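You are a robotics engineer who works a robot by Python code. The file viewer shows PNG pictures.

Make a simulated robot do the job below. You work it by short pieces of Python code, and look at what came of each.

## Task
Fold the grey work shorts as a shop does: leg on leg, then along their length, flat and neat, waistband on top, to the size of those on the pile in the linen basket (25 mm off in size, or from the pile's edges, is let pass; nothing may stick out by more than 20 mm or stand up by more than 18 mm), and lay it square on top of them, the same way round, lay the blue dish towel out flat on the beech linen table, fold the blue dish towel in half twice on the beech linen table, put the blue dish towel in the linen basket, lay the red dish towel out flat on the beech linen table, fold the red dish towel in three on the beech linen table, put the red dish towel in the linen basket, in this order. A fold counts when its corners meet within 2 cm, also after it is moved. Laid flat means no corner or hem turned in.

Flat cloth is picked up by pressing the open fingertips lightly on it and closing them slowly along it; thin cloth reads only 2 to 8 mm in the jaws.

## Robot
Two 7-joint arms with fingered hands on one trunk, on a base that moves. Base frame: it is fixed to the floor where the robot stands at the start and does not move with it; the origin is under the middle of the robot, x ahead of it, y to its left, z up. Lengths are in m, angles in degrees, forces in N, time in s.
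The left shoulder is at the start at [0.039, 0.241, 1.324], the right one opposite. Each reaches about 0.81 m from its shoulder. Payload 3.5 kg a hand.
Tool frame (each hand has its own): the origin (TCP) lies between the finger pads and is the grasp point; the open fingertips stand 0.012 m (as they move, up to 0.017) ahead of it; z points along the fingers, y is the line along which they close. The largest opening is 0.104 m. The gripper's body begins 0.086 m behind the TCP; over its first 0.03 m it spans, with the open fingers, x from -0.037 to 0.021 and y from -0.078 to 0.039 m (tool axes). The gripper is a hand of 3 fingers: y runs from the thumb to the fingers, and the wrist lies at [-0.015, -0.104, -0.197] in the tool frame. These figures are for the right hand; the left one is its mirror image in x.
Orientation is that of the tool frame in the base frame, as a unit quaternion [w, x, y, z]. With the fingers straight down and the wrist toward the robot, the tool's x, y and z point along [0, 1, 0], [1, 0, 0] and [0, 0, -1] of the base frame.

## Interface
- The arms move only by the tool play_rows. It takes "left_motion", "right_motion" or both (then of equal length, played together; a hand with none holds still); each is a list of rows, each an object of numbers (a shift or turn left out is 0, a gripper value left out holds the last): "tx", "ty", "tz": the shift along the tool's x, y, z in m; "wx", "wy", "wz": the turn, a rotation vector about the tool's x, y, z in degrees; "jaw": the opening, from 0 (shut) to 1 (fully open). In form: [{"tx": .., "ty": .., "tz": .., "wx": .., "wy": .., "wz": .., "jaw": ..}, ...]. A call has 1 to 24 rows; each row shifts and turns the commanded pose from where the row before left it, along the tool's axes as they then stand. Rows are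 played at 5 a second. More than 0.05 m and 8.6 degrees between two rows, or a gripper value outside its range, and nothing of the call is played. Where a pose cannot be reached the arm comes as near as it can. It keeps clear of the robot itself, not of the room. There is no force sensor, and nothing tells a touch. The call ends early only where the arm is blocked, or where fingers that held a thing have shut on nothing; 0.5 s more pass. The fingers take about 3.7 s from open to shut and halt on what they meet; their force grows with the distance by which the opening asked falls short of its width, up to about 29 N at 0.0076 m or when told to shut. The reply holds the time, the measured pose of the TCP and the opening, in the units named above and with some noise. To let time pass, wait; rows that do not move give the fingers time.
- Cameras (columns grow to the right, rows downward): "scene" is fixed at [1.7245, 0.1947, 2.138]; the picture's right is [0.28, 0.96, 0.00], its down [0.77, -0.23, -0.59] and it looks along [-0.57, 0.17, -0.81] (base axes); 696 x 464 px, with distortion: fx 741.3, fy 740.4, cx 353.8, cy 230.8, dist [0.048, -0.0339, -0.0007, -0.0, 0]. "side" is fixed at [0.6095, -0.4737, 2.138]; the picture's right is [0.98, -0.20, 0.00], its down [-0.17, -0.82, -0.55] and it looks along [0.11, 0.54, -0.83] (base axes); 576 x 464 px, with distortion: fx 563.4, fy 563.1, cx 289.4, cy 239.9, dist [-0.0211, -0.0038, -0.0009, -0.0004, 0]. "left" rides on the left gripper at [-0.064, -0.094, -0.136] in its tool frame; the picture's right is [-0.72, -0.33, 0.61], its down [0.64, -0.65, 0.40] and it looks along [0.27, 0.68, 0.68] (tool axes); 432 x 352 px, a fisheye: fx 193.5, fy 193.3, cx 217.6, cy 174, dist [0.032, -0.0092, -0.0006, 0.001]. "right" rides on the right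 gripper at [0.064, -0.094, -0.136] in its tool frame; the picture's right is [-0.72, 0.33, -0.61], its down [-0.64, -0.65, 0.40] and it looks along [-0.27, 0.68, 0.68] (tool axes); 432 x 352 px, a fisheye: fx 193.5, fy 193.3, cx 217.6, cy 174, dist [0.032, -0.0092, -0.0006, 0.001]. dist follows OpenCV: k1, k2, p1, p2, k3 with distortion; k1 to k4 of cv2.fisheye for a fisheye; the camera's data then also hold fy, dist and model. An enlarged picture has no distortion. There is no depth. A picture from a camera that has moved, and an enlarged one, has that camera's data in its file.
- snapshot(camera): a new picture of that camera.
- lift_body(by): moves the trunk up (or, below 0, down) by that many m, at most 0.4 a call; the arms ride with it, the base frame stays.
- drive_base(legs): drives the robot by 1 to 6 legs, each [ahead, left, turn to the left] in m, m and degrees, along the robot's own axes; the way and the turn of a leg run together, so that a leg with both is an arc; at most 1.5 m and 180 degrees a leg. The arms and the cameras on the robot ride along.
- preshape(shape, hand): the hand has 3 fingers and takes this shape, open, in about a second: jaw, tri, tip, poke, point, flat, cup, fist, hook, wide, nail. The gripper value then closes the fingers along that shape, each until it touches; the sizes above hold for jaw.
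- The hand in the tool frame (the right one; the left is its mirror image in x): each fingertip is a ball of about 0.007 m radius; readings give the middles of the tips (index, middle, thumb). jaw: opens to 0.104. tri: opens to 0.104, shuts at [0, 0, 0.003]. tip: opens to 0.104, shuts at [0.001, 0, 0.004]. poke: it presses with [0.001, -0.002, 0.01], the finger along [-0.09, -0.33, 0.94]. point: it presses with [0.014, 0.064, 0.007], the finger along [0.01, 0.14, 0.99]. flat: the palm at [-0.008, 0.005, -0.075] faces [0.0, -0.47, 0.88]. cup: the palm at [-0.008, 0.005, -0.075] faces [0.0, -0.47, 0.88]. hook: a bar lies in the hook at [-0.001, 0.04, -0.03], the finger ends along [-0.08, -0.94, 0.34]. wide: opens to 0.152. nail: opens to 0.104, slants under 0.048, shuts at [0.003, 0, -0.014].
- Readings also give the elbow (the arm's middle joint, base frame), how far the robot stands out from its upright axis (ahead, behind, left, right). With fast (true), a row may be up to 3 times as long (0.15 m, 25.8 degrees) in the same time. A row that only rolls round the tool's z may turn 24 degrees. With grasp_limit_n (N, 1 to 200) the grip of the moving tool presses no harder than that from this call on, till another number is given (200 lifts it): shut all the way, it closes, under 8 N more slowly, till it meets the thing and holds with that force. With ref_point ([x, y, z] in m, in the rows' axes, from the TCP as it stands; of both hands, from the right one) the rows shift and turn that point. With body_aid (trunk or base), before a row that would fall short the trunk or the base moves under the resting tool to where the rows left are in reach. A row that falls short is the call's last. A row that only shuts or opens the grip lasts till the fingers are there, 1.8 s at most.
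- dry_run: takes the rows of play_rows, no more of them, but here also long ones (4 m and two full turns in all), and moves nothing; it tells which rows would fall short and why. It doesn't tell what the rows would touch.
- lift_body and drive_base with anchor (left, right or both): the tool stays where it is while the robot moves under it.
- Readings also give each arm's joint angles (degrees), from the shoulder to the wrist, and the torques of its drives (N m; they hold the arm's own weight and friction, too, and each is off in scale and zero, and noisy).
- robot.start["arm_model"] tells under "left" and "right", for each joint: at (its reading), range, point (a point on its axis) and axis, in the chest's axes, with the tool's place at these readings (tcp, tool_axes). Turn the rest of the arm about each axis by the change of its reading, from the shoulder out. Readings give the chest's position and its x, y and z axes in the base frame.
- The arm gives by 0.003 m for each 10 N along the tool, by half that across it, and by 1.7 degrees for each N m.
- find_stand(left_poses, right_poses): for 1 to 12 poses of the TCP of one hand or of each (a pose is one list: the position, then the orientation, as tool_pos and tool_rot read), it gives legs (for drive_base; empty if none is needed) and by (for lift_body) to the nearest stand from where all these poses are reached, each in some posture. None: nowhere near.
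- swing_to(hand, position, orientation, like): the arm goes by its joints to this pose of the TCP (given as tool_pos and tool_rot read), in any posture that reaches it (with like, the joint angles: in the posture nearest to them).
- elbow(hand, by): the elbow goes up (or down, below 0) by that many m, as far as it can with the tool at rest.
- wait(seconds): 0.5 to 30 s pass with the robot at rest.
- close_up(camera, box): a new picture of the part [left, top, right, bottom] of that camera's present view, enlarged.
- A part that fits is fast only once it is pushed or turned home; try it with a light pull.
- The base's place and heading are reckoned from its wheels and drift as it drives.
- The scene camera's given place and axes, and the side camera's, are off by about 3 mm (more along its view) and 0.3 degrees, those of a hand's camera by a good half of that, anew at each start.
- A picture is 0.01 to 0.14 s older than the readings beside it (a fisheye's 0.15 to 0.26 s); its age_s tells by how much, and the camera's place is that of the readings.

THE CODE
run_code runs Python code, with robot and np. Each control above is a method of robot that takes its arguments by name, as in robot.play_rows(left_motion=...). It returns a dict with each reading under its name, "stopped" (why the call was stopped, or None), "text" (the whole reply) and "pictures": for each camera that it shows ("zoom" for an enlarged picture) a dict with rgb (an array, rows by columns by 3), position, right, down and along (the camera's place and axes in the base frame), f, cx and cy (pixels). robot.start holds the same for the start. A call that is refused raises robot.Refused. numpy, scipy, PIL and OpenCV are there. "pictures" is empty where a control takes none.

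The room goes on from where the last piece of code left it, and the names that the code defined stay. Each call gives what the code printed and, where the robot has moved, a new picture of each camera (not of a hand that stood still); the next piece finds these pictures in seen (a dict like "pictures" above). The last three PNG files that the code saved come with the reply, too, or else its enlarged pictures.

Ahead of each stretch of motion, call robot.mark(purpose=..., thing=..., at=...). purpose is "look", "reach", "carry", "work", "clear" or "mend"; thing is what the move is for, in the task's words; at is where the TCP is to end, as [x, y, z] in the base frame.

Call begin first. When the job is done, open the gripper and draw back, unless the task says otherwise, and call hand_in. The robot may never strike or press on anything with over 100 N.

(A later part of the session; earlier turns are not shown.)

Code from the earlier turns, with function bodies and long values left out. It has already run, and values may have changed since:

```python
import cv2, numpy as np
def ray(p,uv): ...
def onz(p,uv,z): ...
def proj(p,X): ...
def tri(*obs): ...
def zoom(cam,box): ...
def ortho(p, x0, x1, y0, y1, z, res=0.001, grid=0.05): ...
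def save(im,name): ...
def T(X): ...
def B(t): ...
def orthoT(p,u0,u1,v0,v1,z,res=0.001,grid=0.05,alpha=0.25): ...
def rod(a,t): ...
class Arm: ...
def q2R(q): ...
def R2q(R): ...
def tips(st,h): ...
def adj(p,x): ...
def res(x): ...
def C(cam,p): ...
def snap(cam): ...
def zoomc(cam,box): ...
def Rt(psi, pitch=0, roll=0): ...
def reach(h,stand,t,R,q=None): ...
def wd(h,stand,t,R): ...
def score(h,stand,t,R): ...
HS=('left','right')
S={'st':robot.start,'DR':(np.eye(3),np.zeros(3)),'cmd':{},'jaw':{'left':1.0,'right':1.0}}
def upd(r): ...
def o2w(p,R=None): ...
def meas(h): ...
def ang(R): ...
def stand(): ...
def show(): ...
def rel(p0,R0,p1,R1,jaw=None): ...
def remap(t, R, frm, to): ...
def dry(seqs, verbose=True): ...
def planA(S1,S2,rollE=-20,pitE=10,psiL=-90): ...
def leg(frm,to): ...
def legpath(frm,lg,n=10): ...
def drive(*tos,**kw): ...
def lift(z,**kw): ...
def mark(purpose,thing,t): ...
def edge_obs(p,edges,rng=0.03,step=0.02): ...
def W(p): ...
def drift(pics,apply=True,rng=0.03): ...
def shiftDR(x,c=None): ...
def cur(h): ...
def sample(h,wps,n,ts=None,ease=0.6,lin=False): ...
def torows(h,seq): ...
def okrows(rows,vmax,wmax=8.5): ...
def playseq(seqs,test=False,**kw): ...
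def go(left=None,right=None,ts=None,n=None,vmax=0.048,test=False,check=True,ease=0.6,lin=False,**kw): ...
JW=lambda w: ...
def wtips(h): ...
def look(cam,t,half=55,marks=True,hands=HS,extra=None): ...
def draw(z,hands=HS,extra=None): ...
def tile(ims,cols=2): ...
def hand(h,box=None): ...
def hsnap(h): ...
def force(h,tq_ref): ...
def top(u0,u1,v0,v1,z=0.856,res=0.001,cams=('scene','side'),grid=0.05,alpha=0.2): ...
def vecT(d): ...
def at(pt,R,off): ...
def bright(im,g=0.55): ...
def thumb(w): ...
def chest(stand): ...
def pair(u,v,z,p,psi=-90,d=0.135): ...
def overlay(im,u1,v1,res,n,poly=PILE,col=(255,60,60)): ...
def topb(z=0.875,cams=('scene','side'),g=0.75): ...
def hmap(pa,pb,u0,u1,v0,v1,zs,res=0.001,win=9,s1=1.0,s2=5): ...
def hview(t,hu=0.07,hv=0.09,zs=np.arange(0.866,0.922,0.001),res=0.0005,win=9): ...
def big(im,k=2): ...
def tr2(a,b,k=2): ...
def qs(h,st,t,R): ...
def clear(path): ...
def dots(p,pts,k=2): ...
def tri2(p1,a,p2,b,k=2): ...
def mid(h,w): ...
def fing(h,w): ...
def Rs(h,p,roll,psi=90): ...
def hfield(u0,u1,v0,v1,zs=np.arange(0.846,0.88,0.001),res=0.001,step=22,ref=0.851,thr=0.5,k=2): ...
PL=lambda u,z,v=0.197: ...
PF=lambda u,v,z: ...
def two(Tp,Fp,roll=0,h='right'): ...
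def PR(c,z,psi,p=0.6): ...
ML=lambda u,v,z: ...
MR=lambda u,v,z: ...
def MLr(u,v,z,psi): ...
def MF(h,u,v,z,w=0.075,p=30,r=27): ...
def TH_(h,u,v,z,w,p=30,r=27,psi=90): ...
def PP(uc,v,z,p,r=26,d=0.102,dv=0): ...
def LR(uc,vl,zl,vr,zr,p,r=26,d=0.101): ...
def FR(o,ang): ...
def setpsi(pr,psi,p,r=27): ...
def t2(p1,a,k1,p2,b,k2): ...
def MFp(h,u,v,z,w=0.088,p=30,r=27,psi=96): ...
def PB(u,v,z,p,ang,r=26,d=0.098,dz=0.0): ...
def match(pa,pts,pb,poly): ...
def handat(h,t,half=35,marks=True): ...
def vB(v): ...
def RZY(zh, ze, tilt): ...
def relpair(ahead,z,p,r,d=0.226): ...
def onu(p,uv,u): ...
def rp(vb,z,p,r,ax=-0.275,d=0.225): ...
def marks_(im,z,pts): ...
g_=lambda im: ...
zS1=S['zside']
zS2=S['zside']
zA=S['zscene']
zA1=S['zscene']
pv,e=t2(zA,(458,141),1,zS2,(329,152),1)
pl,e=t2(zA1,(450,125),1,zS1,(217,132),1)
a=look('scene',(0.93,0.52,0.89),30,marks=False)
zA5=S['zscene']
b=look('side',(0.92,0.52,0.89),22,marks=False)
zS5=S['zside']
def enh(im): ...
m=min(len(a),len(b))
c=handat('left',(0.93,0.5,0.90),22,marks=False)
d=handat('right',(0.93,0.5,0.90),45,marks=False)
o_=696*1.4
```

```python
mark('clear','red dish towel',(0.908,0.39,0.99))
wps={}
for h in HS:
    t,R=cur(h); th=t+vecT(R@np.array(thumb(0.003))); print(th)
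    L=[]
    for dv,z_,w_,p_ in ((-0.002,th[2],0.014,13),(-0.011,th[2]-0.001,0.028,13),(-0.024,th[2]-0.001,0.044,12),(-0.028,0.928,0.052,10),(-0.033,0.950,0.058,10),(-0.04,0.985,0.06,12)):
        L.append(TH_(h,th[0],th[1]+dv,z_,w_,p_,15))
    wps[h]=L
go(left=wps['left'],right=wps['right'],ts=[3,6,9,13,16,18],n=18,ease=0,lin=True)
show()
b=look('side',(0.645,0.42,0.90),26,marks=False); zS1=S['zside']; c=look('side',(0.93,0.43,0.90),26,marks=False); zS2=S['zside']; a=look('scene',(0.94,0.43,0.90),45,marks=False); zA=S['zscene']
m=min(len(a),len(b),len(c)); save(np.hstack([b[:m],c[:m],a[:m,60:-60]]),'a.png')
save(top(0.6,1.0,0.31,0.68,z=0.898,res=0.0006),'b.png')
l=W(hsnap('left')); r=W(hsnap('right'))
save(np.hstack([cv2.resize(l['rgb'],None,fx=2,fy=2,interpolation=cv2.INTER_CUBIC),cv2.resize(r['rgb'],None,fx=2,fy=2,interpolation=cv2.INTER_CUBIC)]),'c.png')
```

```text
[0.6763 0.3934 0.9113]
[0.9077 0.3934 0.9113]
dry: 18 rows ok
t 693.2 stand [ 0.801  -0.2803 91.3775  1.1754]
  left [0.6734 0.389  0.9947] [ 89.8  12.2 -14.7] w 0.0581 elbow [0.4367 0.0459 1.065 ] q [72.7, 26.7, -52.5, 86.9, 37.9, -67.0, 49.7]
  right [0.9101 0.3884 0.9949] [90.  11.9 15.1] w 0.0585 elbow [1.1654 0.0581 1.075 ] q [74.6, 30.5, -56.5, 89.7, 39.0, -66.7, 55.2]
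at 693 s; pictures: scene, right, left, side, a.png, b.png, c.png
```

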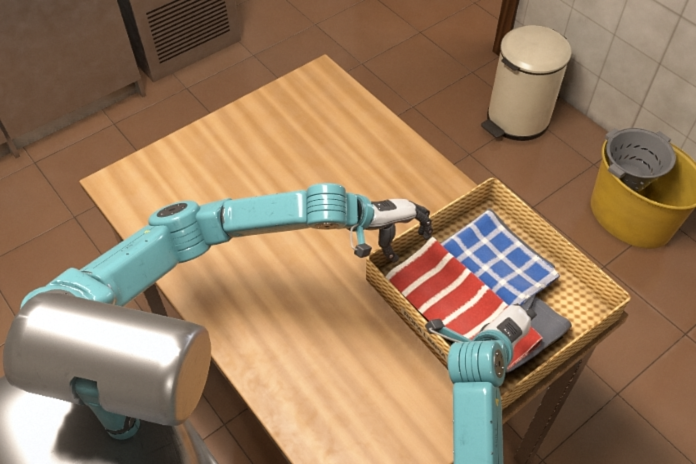

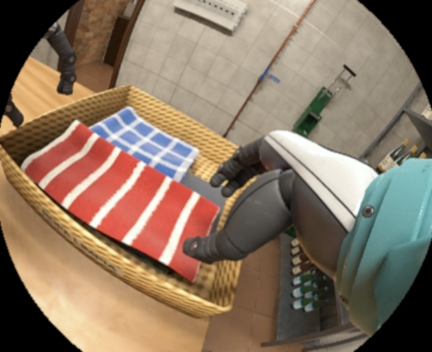

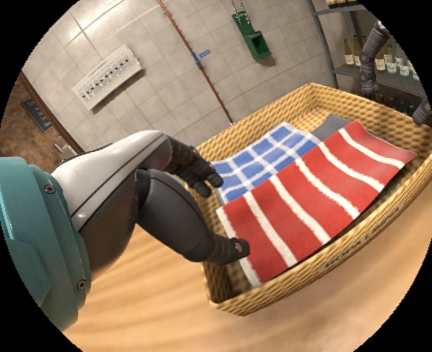

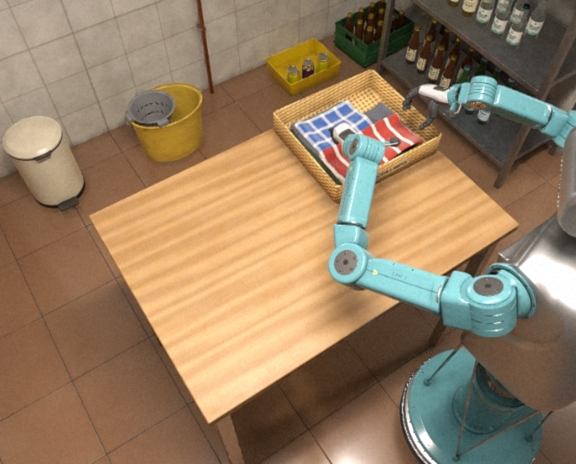

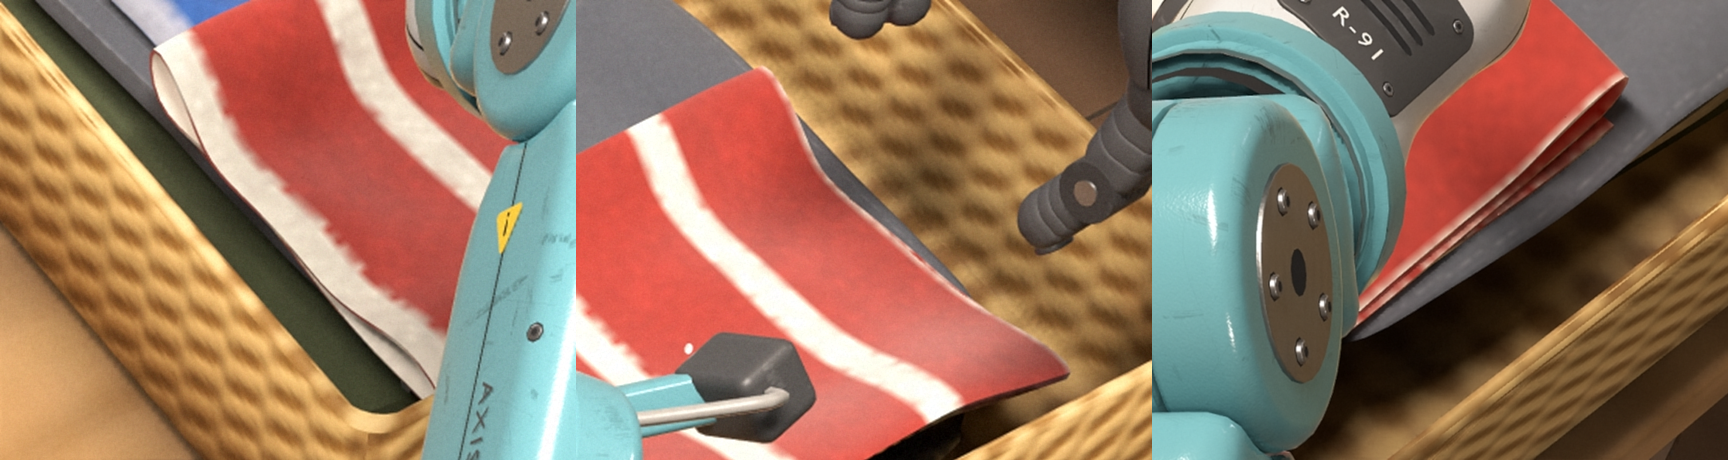

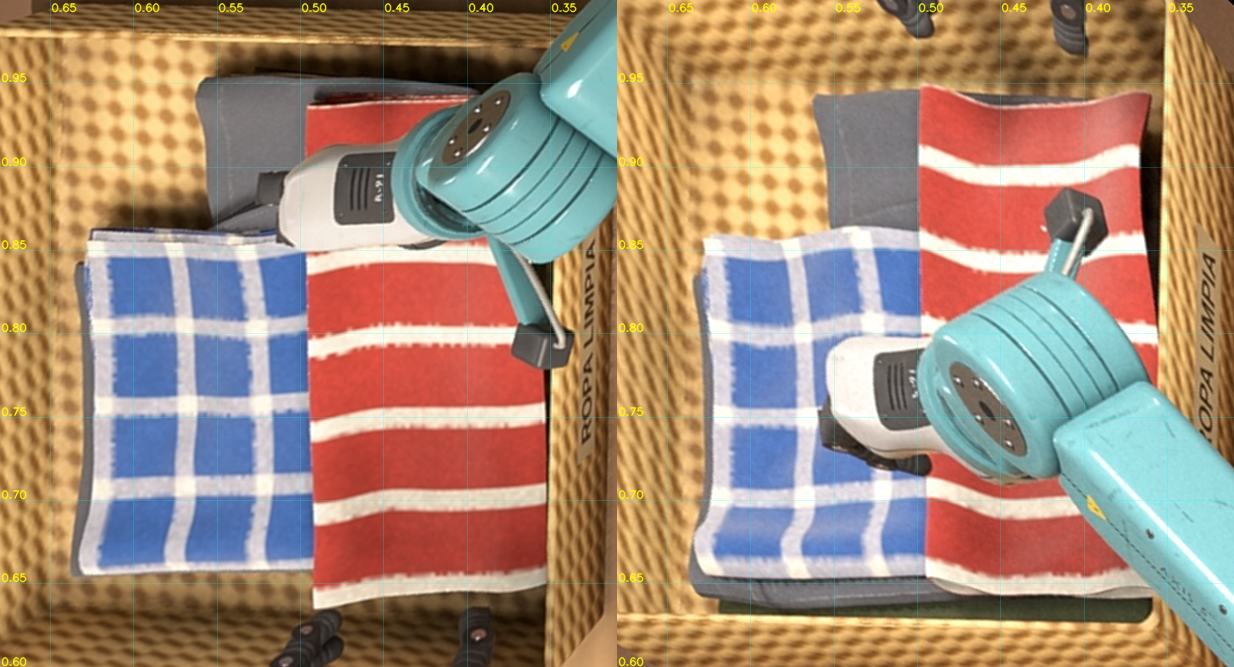

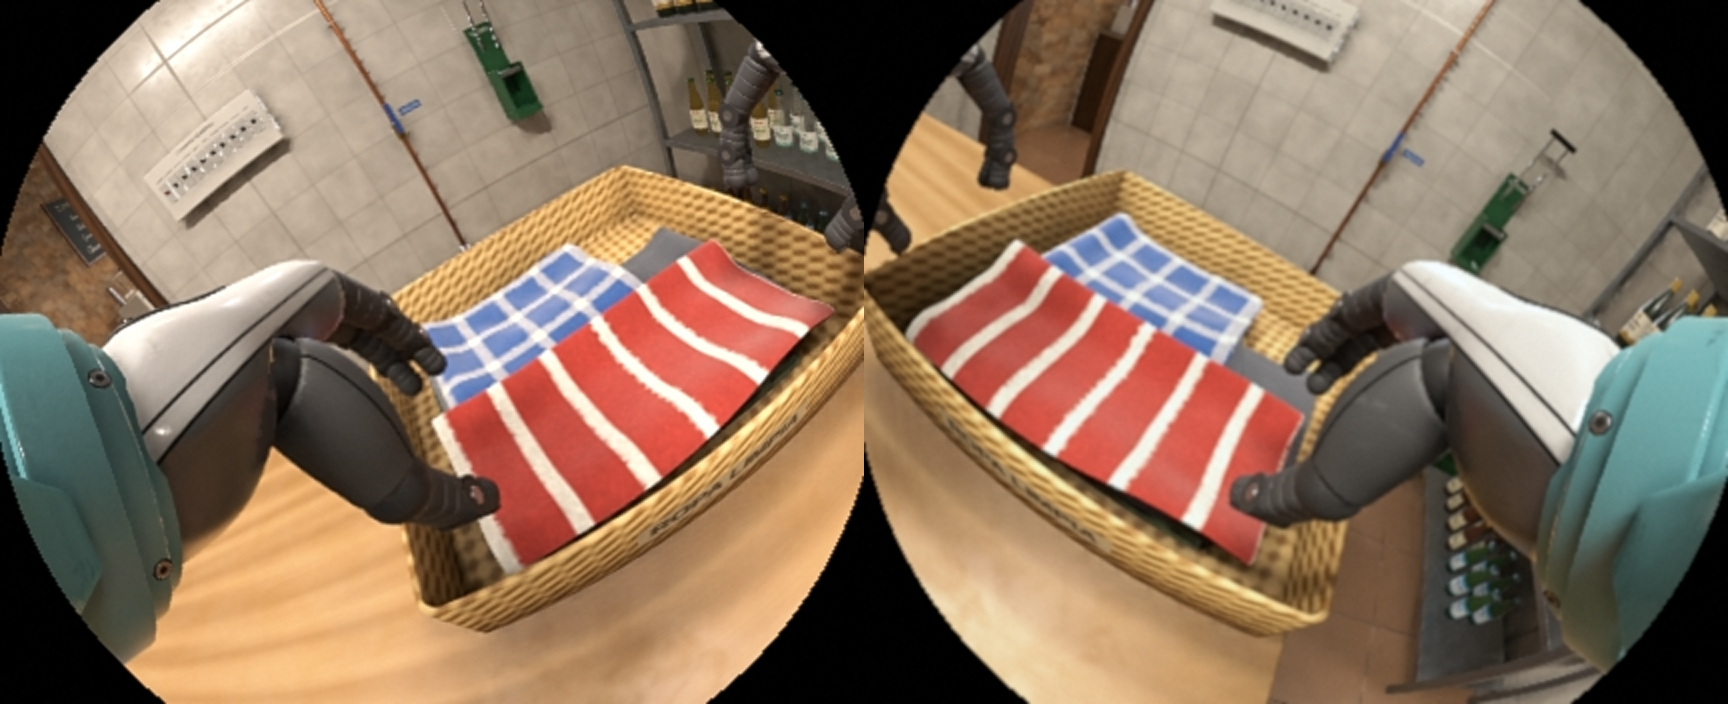

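```python
show()
Lw=[((0.655,0.29,1.05),Rs('left',16,18),JW(0.08)),((0.63,0.17,1.08),Rs('left',20,20),JW(0.1))]
Rw=[((0.928,0.29,1.05),Rs('right',16,18),JW(0.08)),((0.95,0.17,1.08),Rs('right',20,20),JW(0.1))]
print(go(left=Lw,right=Rw,test=True))
```

```text
t 693.2 stand [ 0.801  -0.2803 91.3775  1.1754]
  left [0.6734 0.389  0.9947] [ 89.8  12.2 -14.7] w 0.0581 elbow [0.4367 0.0459 1.065 ] q [72.7, 26.7, -52.5, 86.9, 37.9, -67.0, 49.7]
  right [0.9101 0.3884 0.9949] [90.  11.9 15.1] w 0.0585 elbow [1.1654 0.0581 1.075 ] q [74.6, 30.5, -56.5, 89.7, 39.0, -66.7, 55.2]
dry: 7 rows left hand would fall short: row 7 (row 7: joint 4 at its end (1 is at the shoulder); short by 0.011 m and 0.0 degrees; the last pose is in reach with the trunk moved by 0.05 m; with body_aid the robot looks for a place from which the rows are in reach)
right hand would fall short: row 7 (row 7: joint 4 at its end (1 is at the shoulder); short by 0.02 m and 1.0 degrees; the last pose is in reach with the trunk moved by 0.1 m; with body_aid the robot looks for a place from which the rows are in reach)
left fingertips at the last pose, as now bent (base frame): [[1.058, 0.284, 1.09], [1.041, 0.283, 1.085], [1.069, 0.215, 1.063]]
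right fingertips at the last pose, as now bent (base frame): [[1.357, 0.361, 1.091], [1.372, 0.367, 1.085], [1.38, 0.294, 1.065]]
False
at 693 s; pictures: scene, side
```

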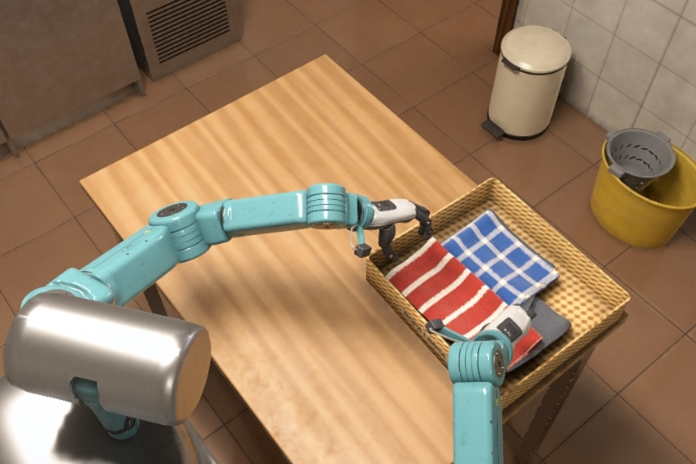

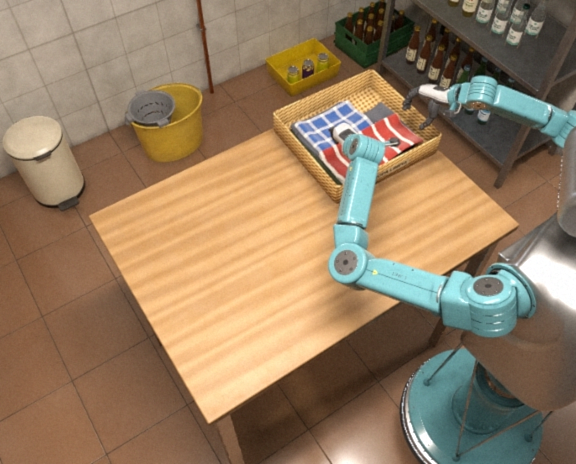

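```python
Lw=[((0.64,0.31,1.04),Rs('left',16,18),JW(0.08)),((0.56,0.22,1.07),Rs('left',20,20),JW(0.1))]
Rw=[((0.94,0.31,1.04),Rs('right',16,18),JW(0.08)),((1.02,0.22,1.07),Rs('right',20,20),JW(0.1))]
ok=go(left=Lw,right=Rw,test=True); print(ok)
if ok:
    mark('clear','red dish towel',(1.02,0.22,1.07))
    go(left=Lw,right=Rw); show()
```

```text
dry: 6 rows ok
True
dry: 6 rows ok
t 694.9 stand [ 0.801  -0.2803 91.3775  1.1756]
  left [0.558  0.2198 1.0686] [ 89.9  20.1 -20. ] w 0.094 elbow [ 0.2788 -0.1119  1.103 ] q [53.8, 69.0, -31.9, 133.3, 53.2, -61.9, 60.9]
  right [1.0218 0.2198 1.0698] [90.1 20.1 20. ] w 0.0963 elbow [ 1.3203 -0.0991  1.125 ] q [60.0, 73.6, -39.7, 136.4, 51.2, -60.7, 68.2]
at 695 s; pictures: scene, right, left, side
```

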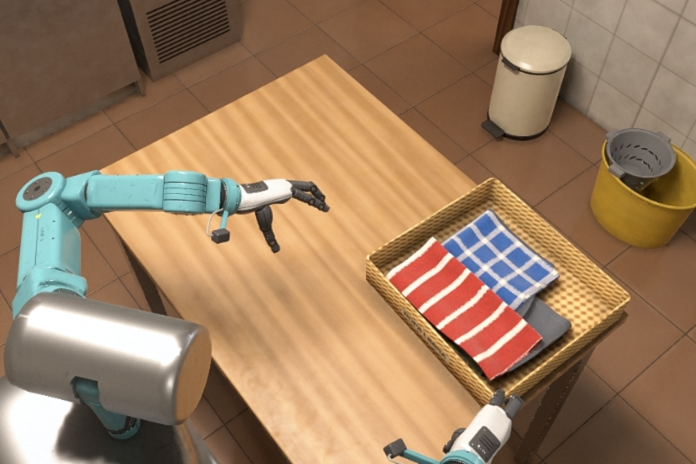

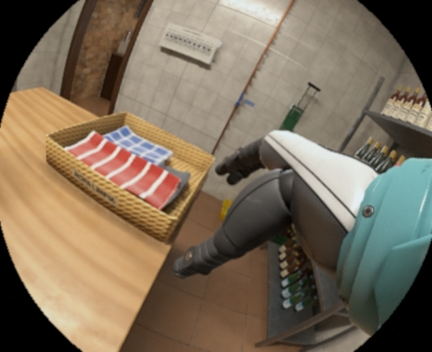

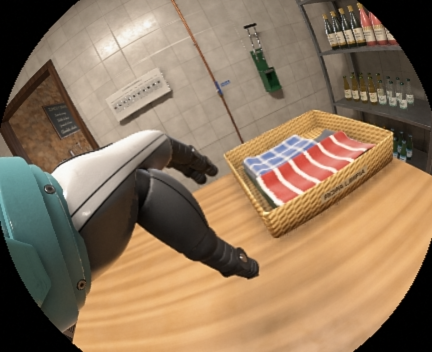

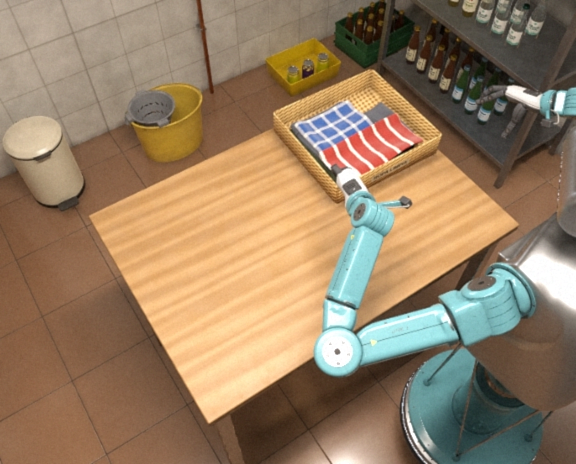

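```python
im=top(0.58,1.02,0.30,0.70,z=0.898)
save(im,'a.png')
a=look('scene',(0.94,0.42,0.90),45,marks=False); save(a,'b.png')
b=look('side',(0.645,0.42,0.90),26,marks=False); save(b,'c.png')
```

```text
at 695 s; pictures: a.png, b.png, c.png
```

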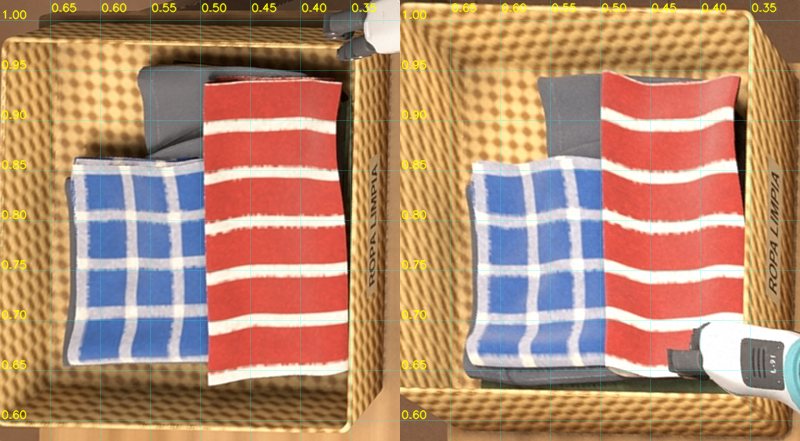

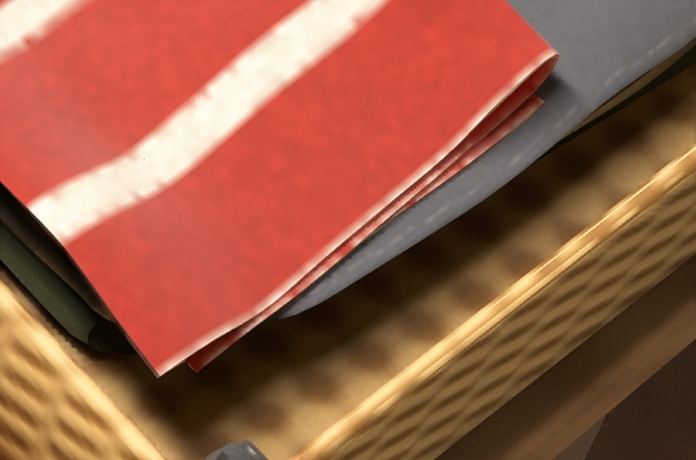

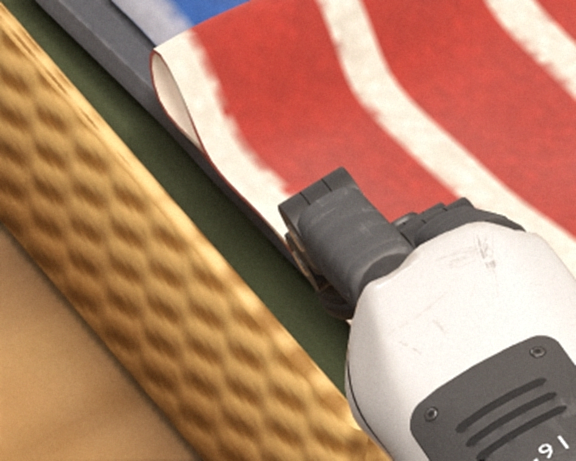

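```python
ps=S['zscene']; pl=S['zside']
a=look('side',(0.94,0.42,0.90),30,marks=False); save(a,'a.png'); pr=S['zside']
b=look('scene',(0.645,0.42,0.90),45,marks=False); save(b,'b.png'); psl=S['zscene']
c=handat('right',(0.93,0.43,0.90),36); save(c,'c.png')
```

```text
at 695 s; pictures: a.png, b.png, c.png
```

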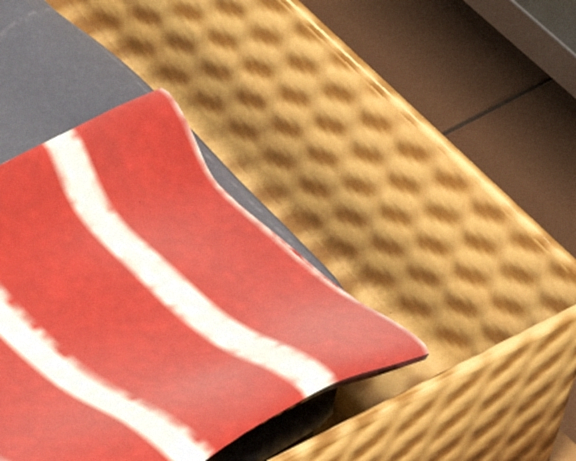

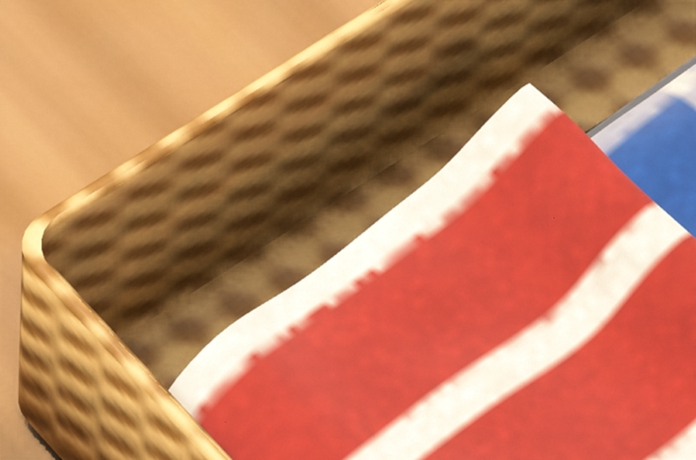

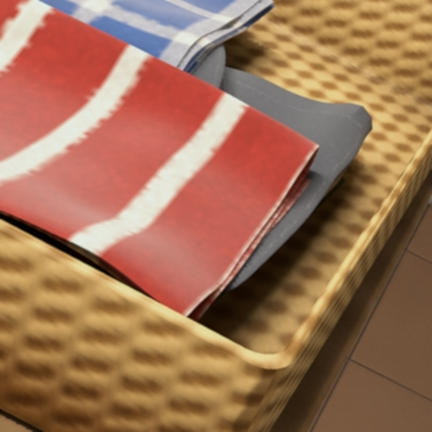

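```python
print(ps['rgb'].shape, pr['rgb'].shape, pl['rgb'].shape, psl['rgb'].shape)
tipR,e=t2(ps,(558,55),1,pr,(165,90),1); print('right tube tip',tipR,e)
nearR,e=t2(ps,(160,376),1,pr,(428,355),1); print('right near bend',nearR,e)
for z in (0.892,0.894,0.897,0.90):
    h=T(onz(ps,(544,101),z)); print('hem z',z,h,np.linalg.norm(h-tipR))
h=onu(ps,(544,101),tipR[0]); print('hem on same u',h,np.linalg.norm(h-tipR))
for du in (-0.004,0,0.004):
    h=onu(ps,(196,372),nearR[0]+du); print('inner hem',du,h,np.linalg.norm(h-nearR))
tipL,e=t2(psl,(529,84),1,pl,(153,50),1); print('left tube tip',tipL,e)
```

```text
(460, 696, 3) (461, 576, 3) (461, 576, 3) (460, 696, 3)
right tube tip [0.9408 0.4883 0.9098] [0.0009, 0.0009]
right near bend [0.9396 0.3563 0.9036] [0.0004, 0.0004]
hem z 0.892 [0.9428 0.4872 0.892 ] 0.017996607296402817
hem z 0.894 [0.9433 0.4862 0.894 ] 0.016190959653343544
hem z 0.897 [0.944  0.4845 0.897 ] 0.013779533022525242
hem z 0.9 [0.9447 0.4829 0.9   ] 0.011916088811403007
hem on same u [0.9408 0.492  0.8833] 0.02678075292964399
inner hem -0.004 [0.9356 0.3802 0.8682] 0.04285030786731806
inner hem 0 [0.9396 0.3726 0.885 ] 0.024663819530258216
inner hem 0.004 [0.9436 0.365  0.9018] 0.00966782897240502
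left tube tip [0.6444 0.4821 0.9148] [0.0003, 0.0003]
at 695 s; pictures: none, as the robot has not moved
```

```python
a=look('scene',(0.942,0.375,0.90),22,marks=False); save(a,'a.png'); pn=S['zscene']
c=handat('right',(0.94,0.37,0.90),16); save(c,'c.png')
d=handat('left',(0.645,0.42,0.90),36); save(d,'b.png')
```

```text
at 695 s; pictures: a.png, c.png, b.png
```

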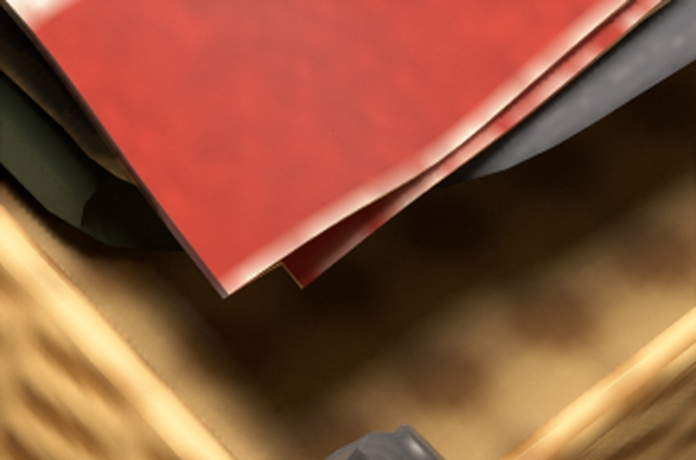

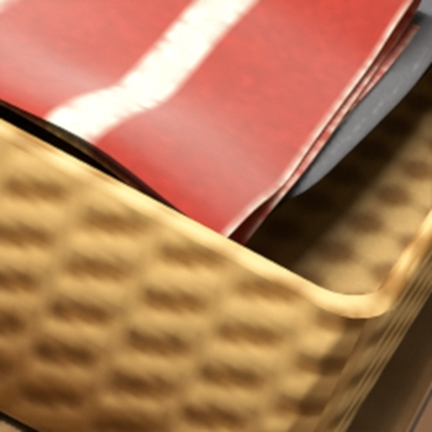

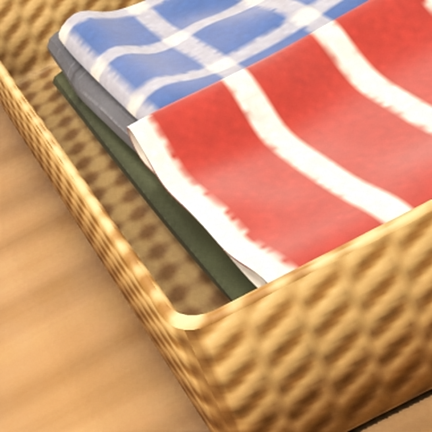

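Request:
hand_in()

```text
Handed in.
```

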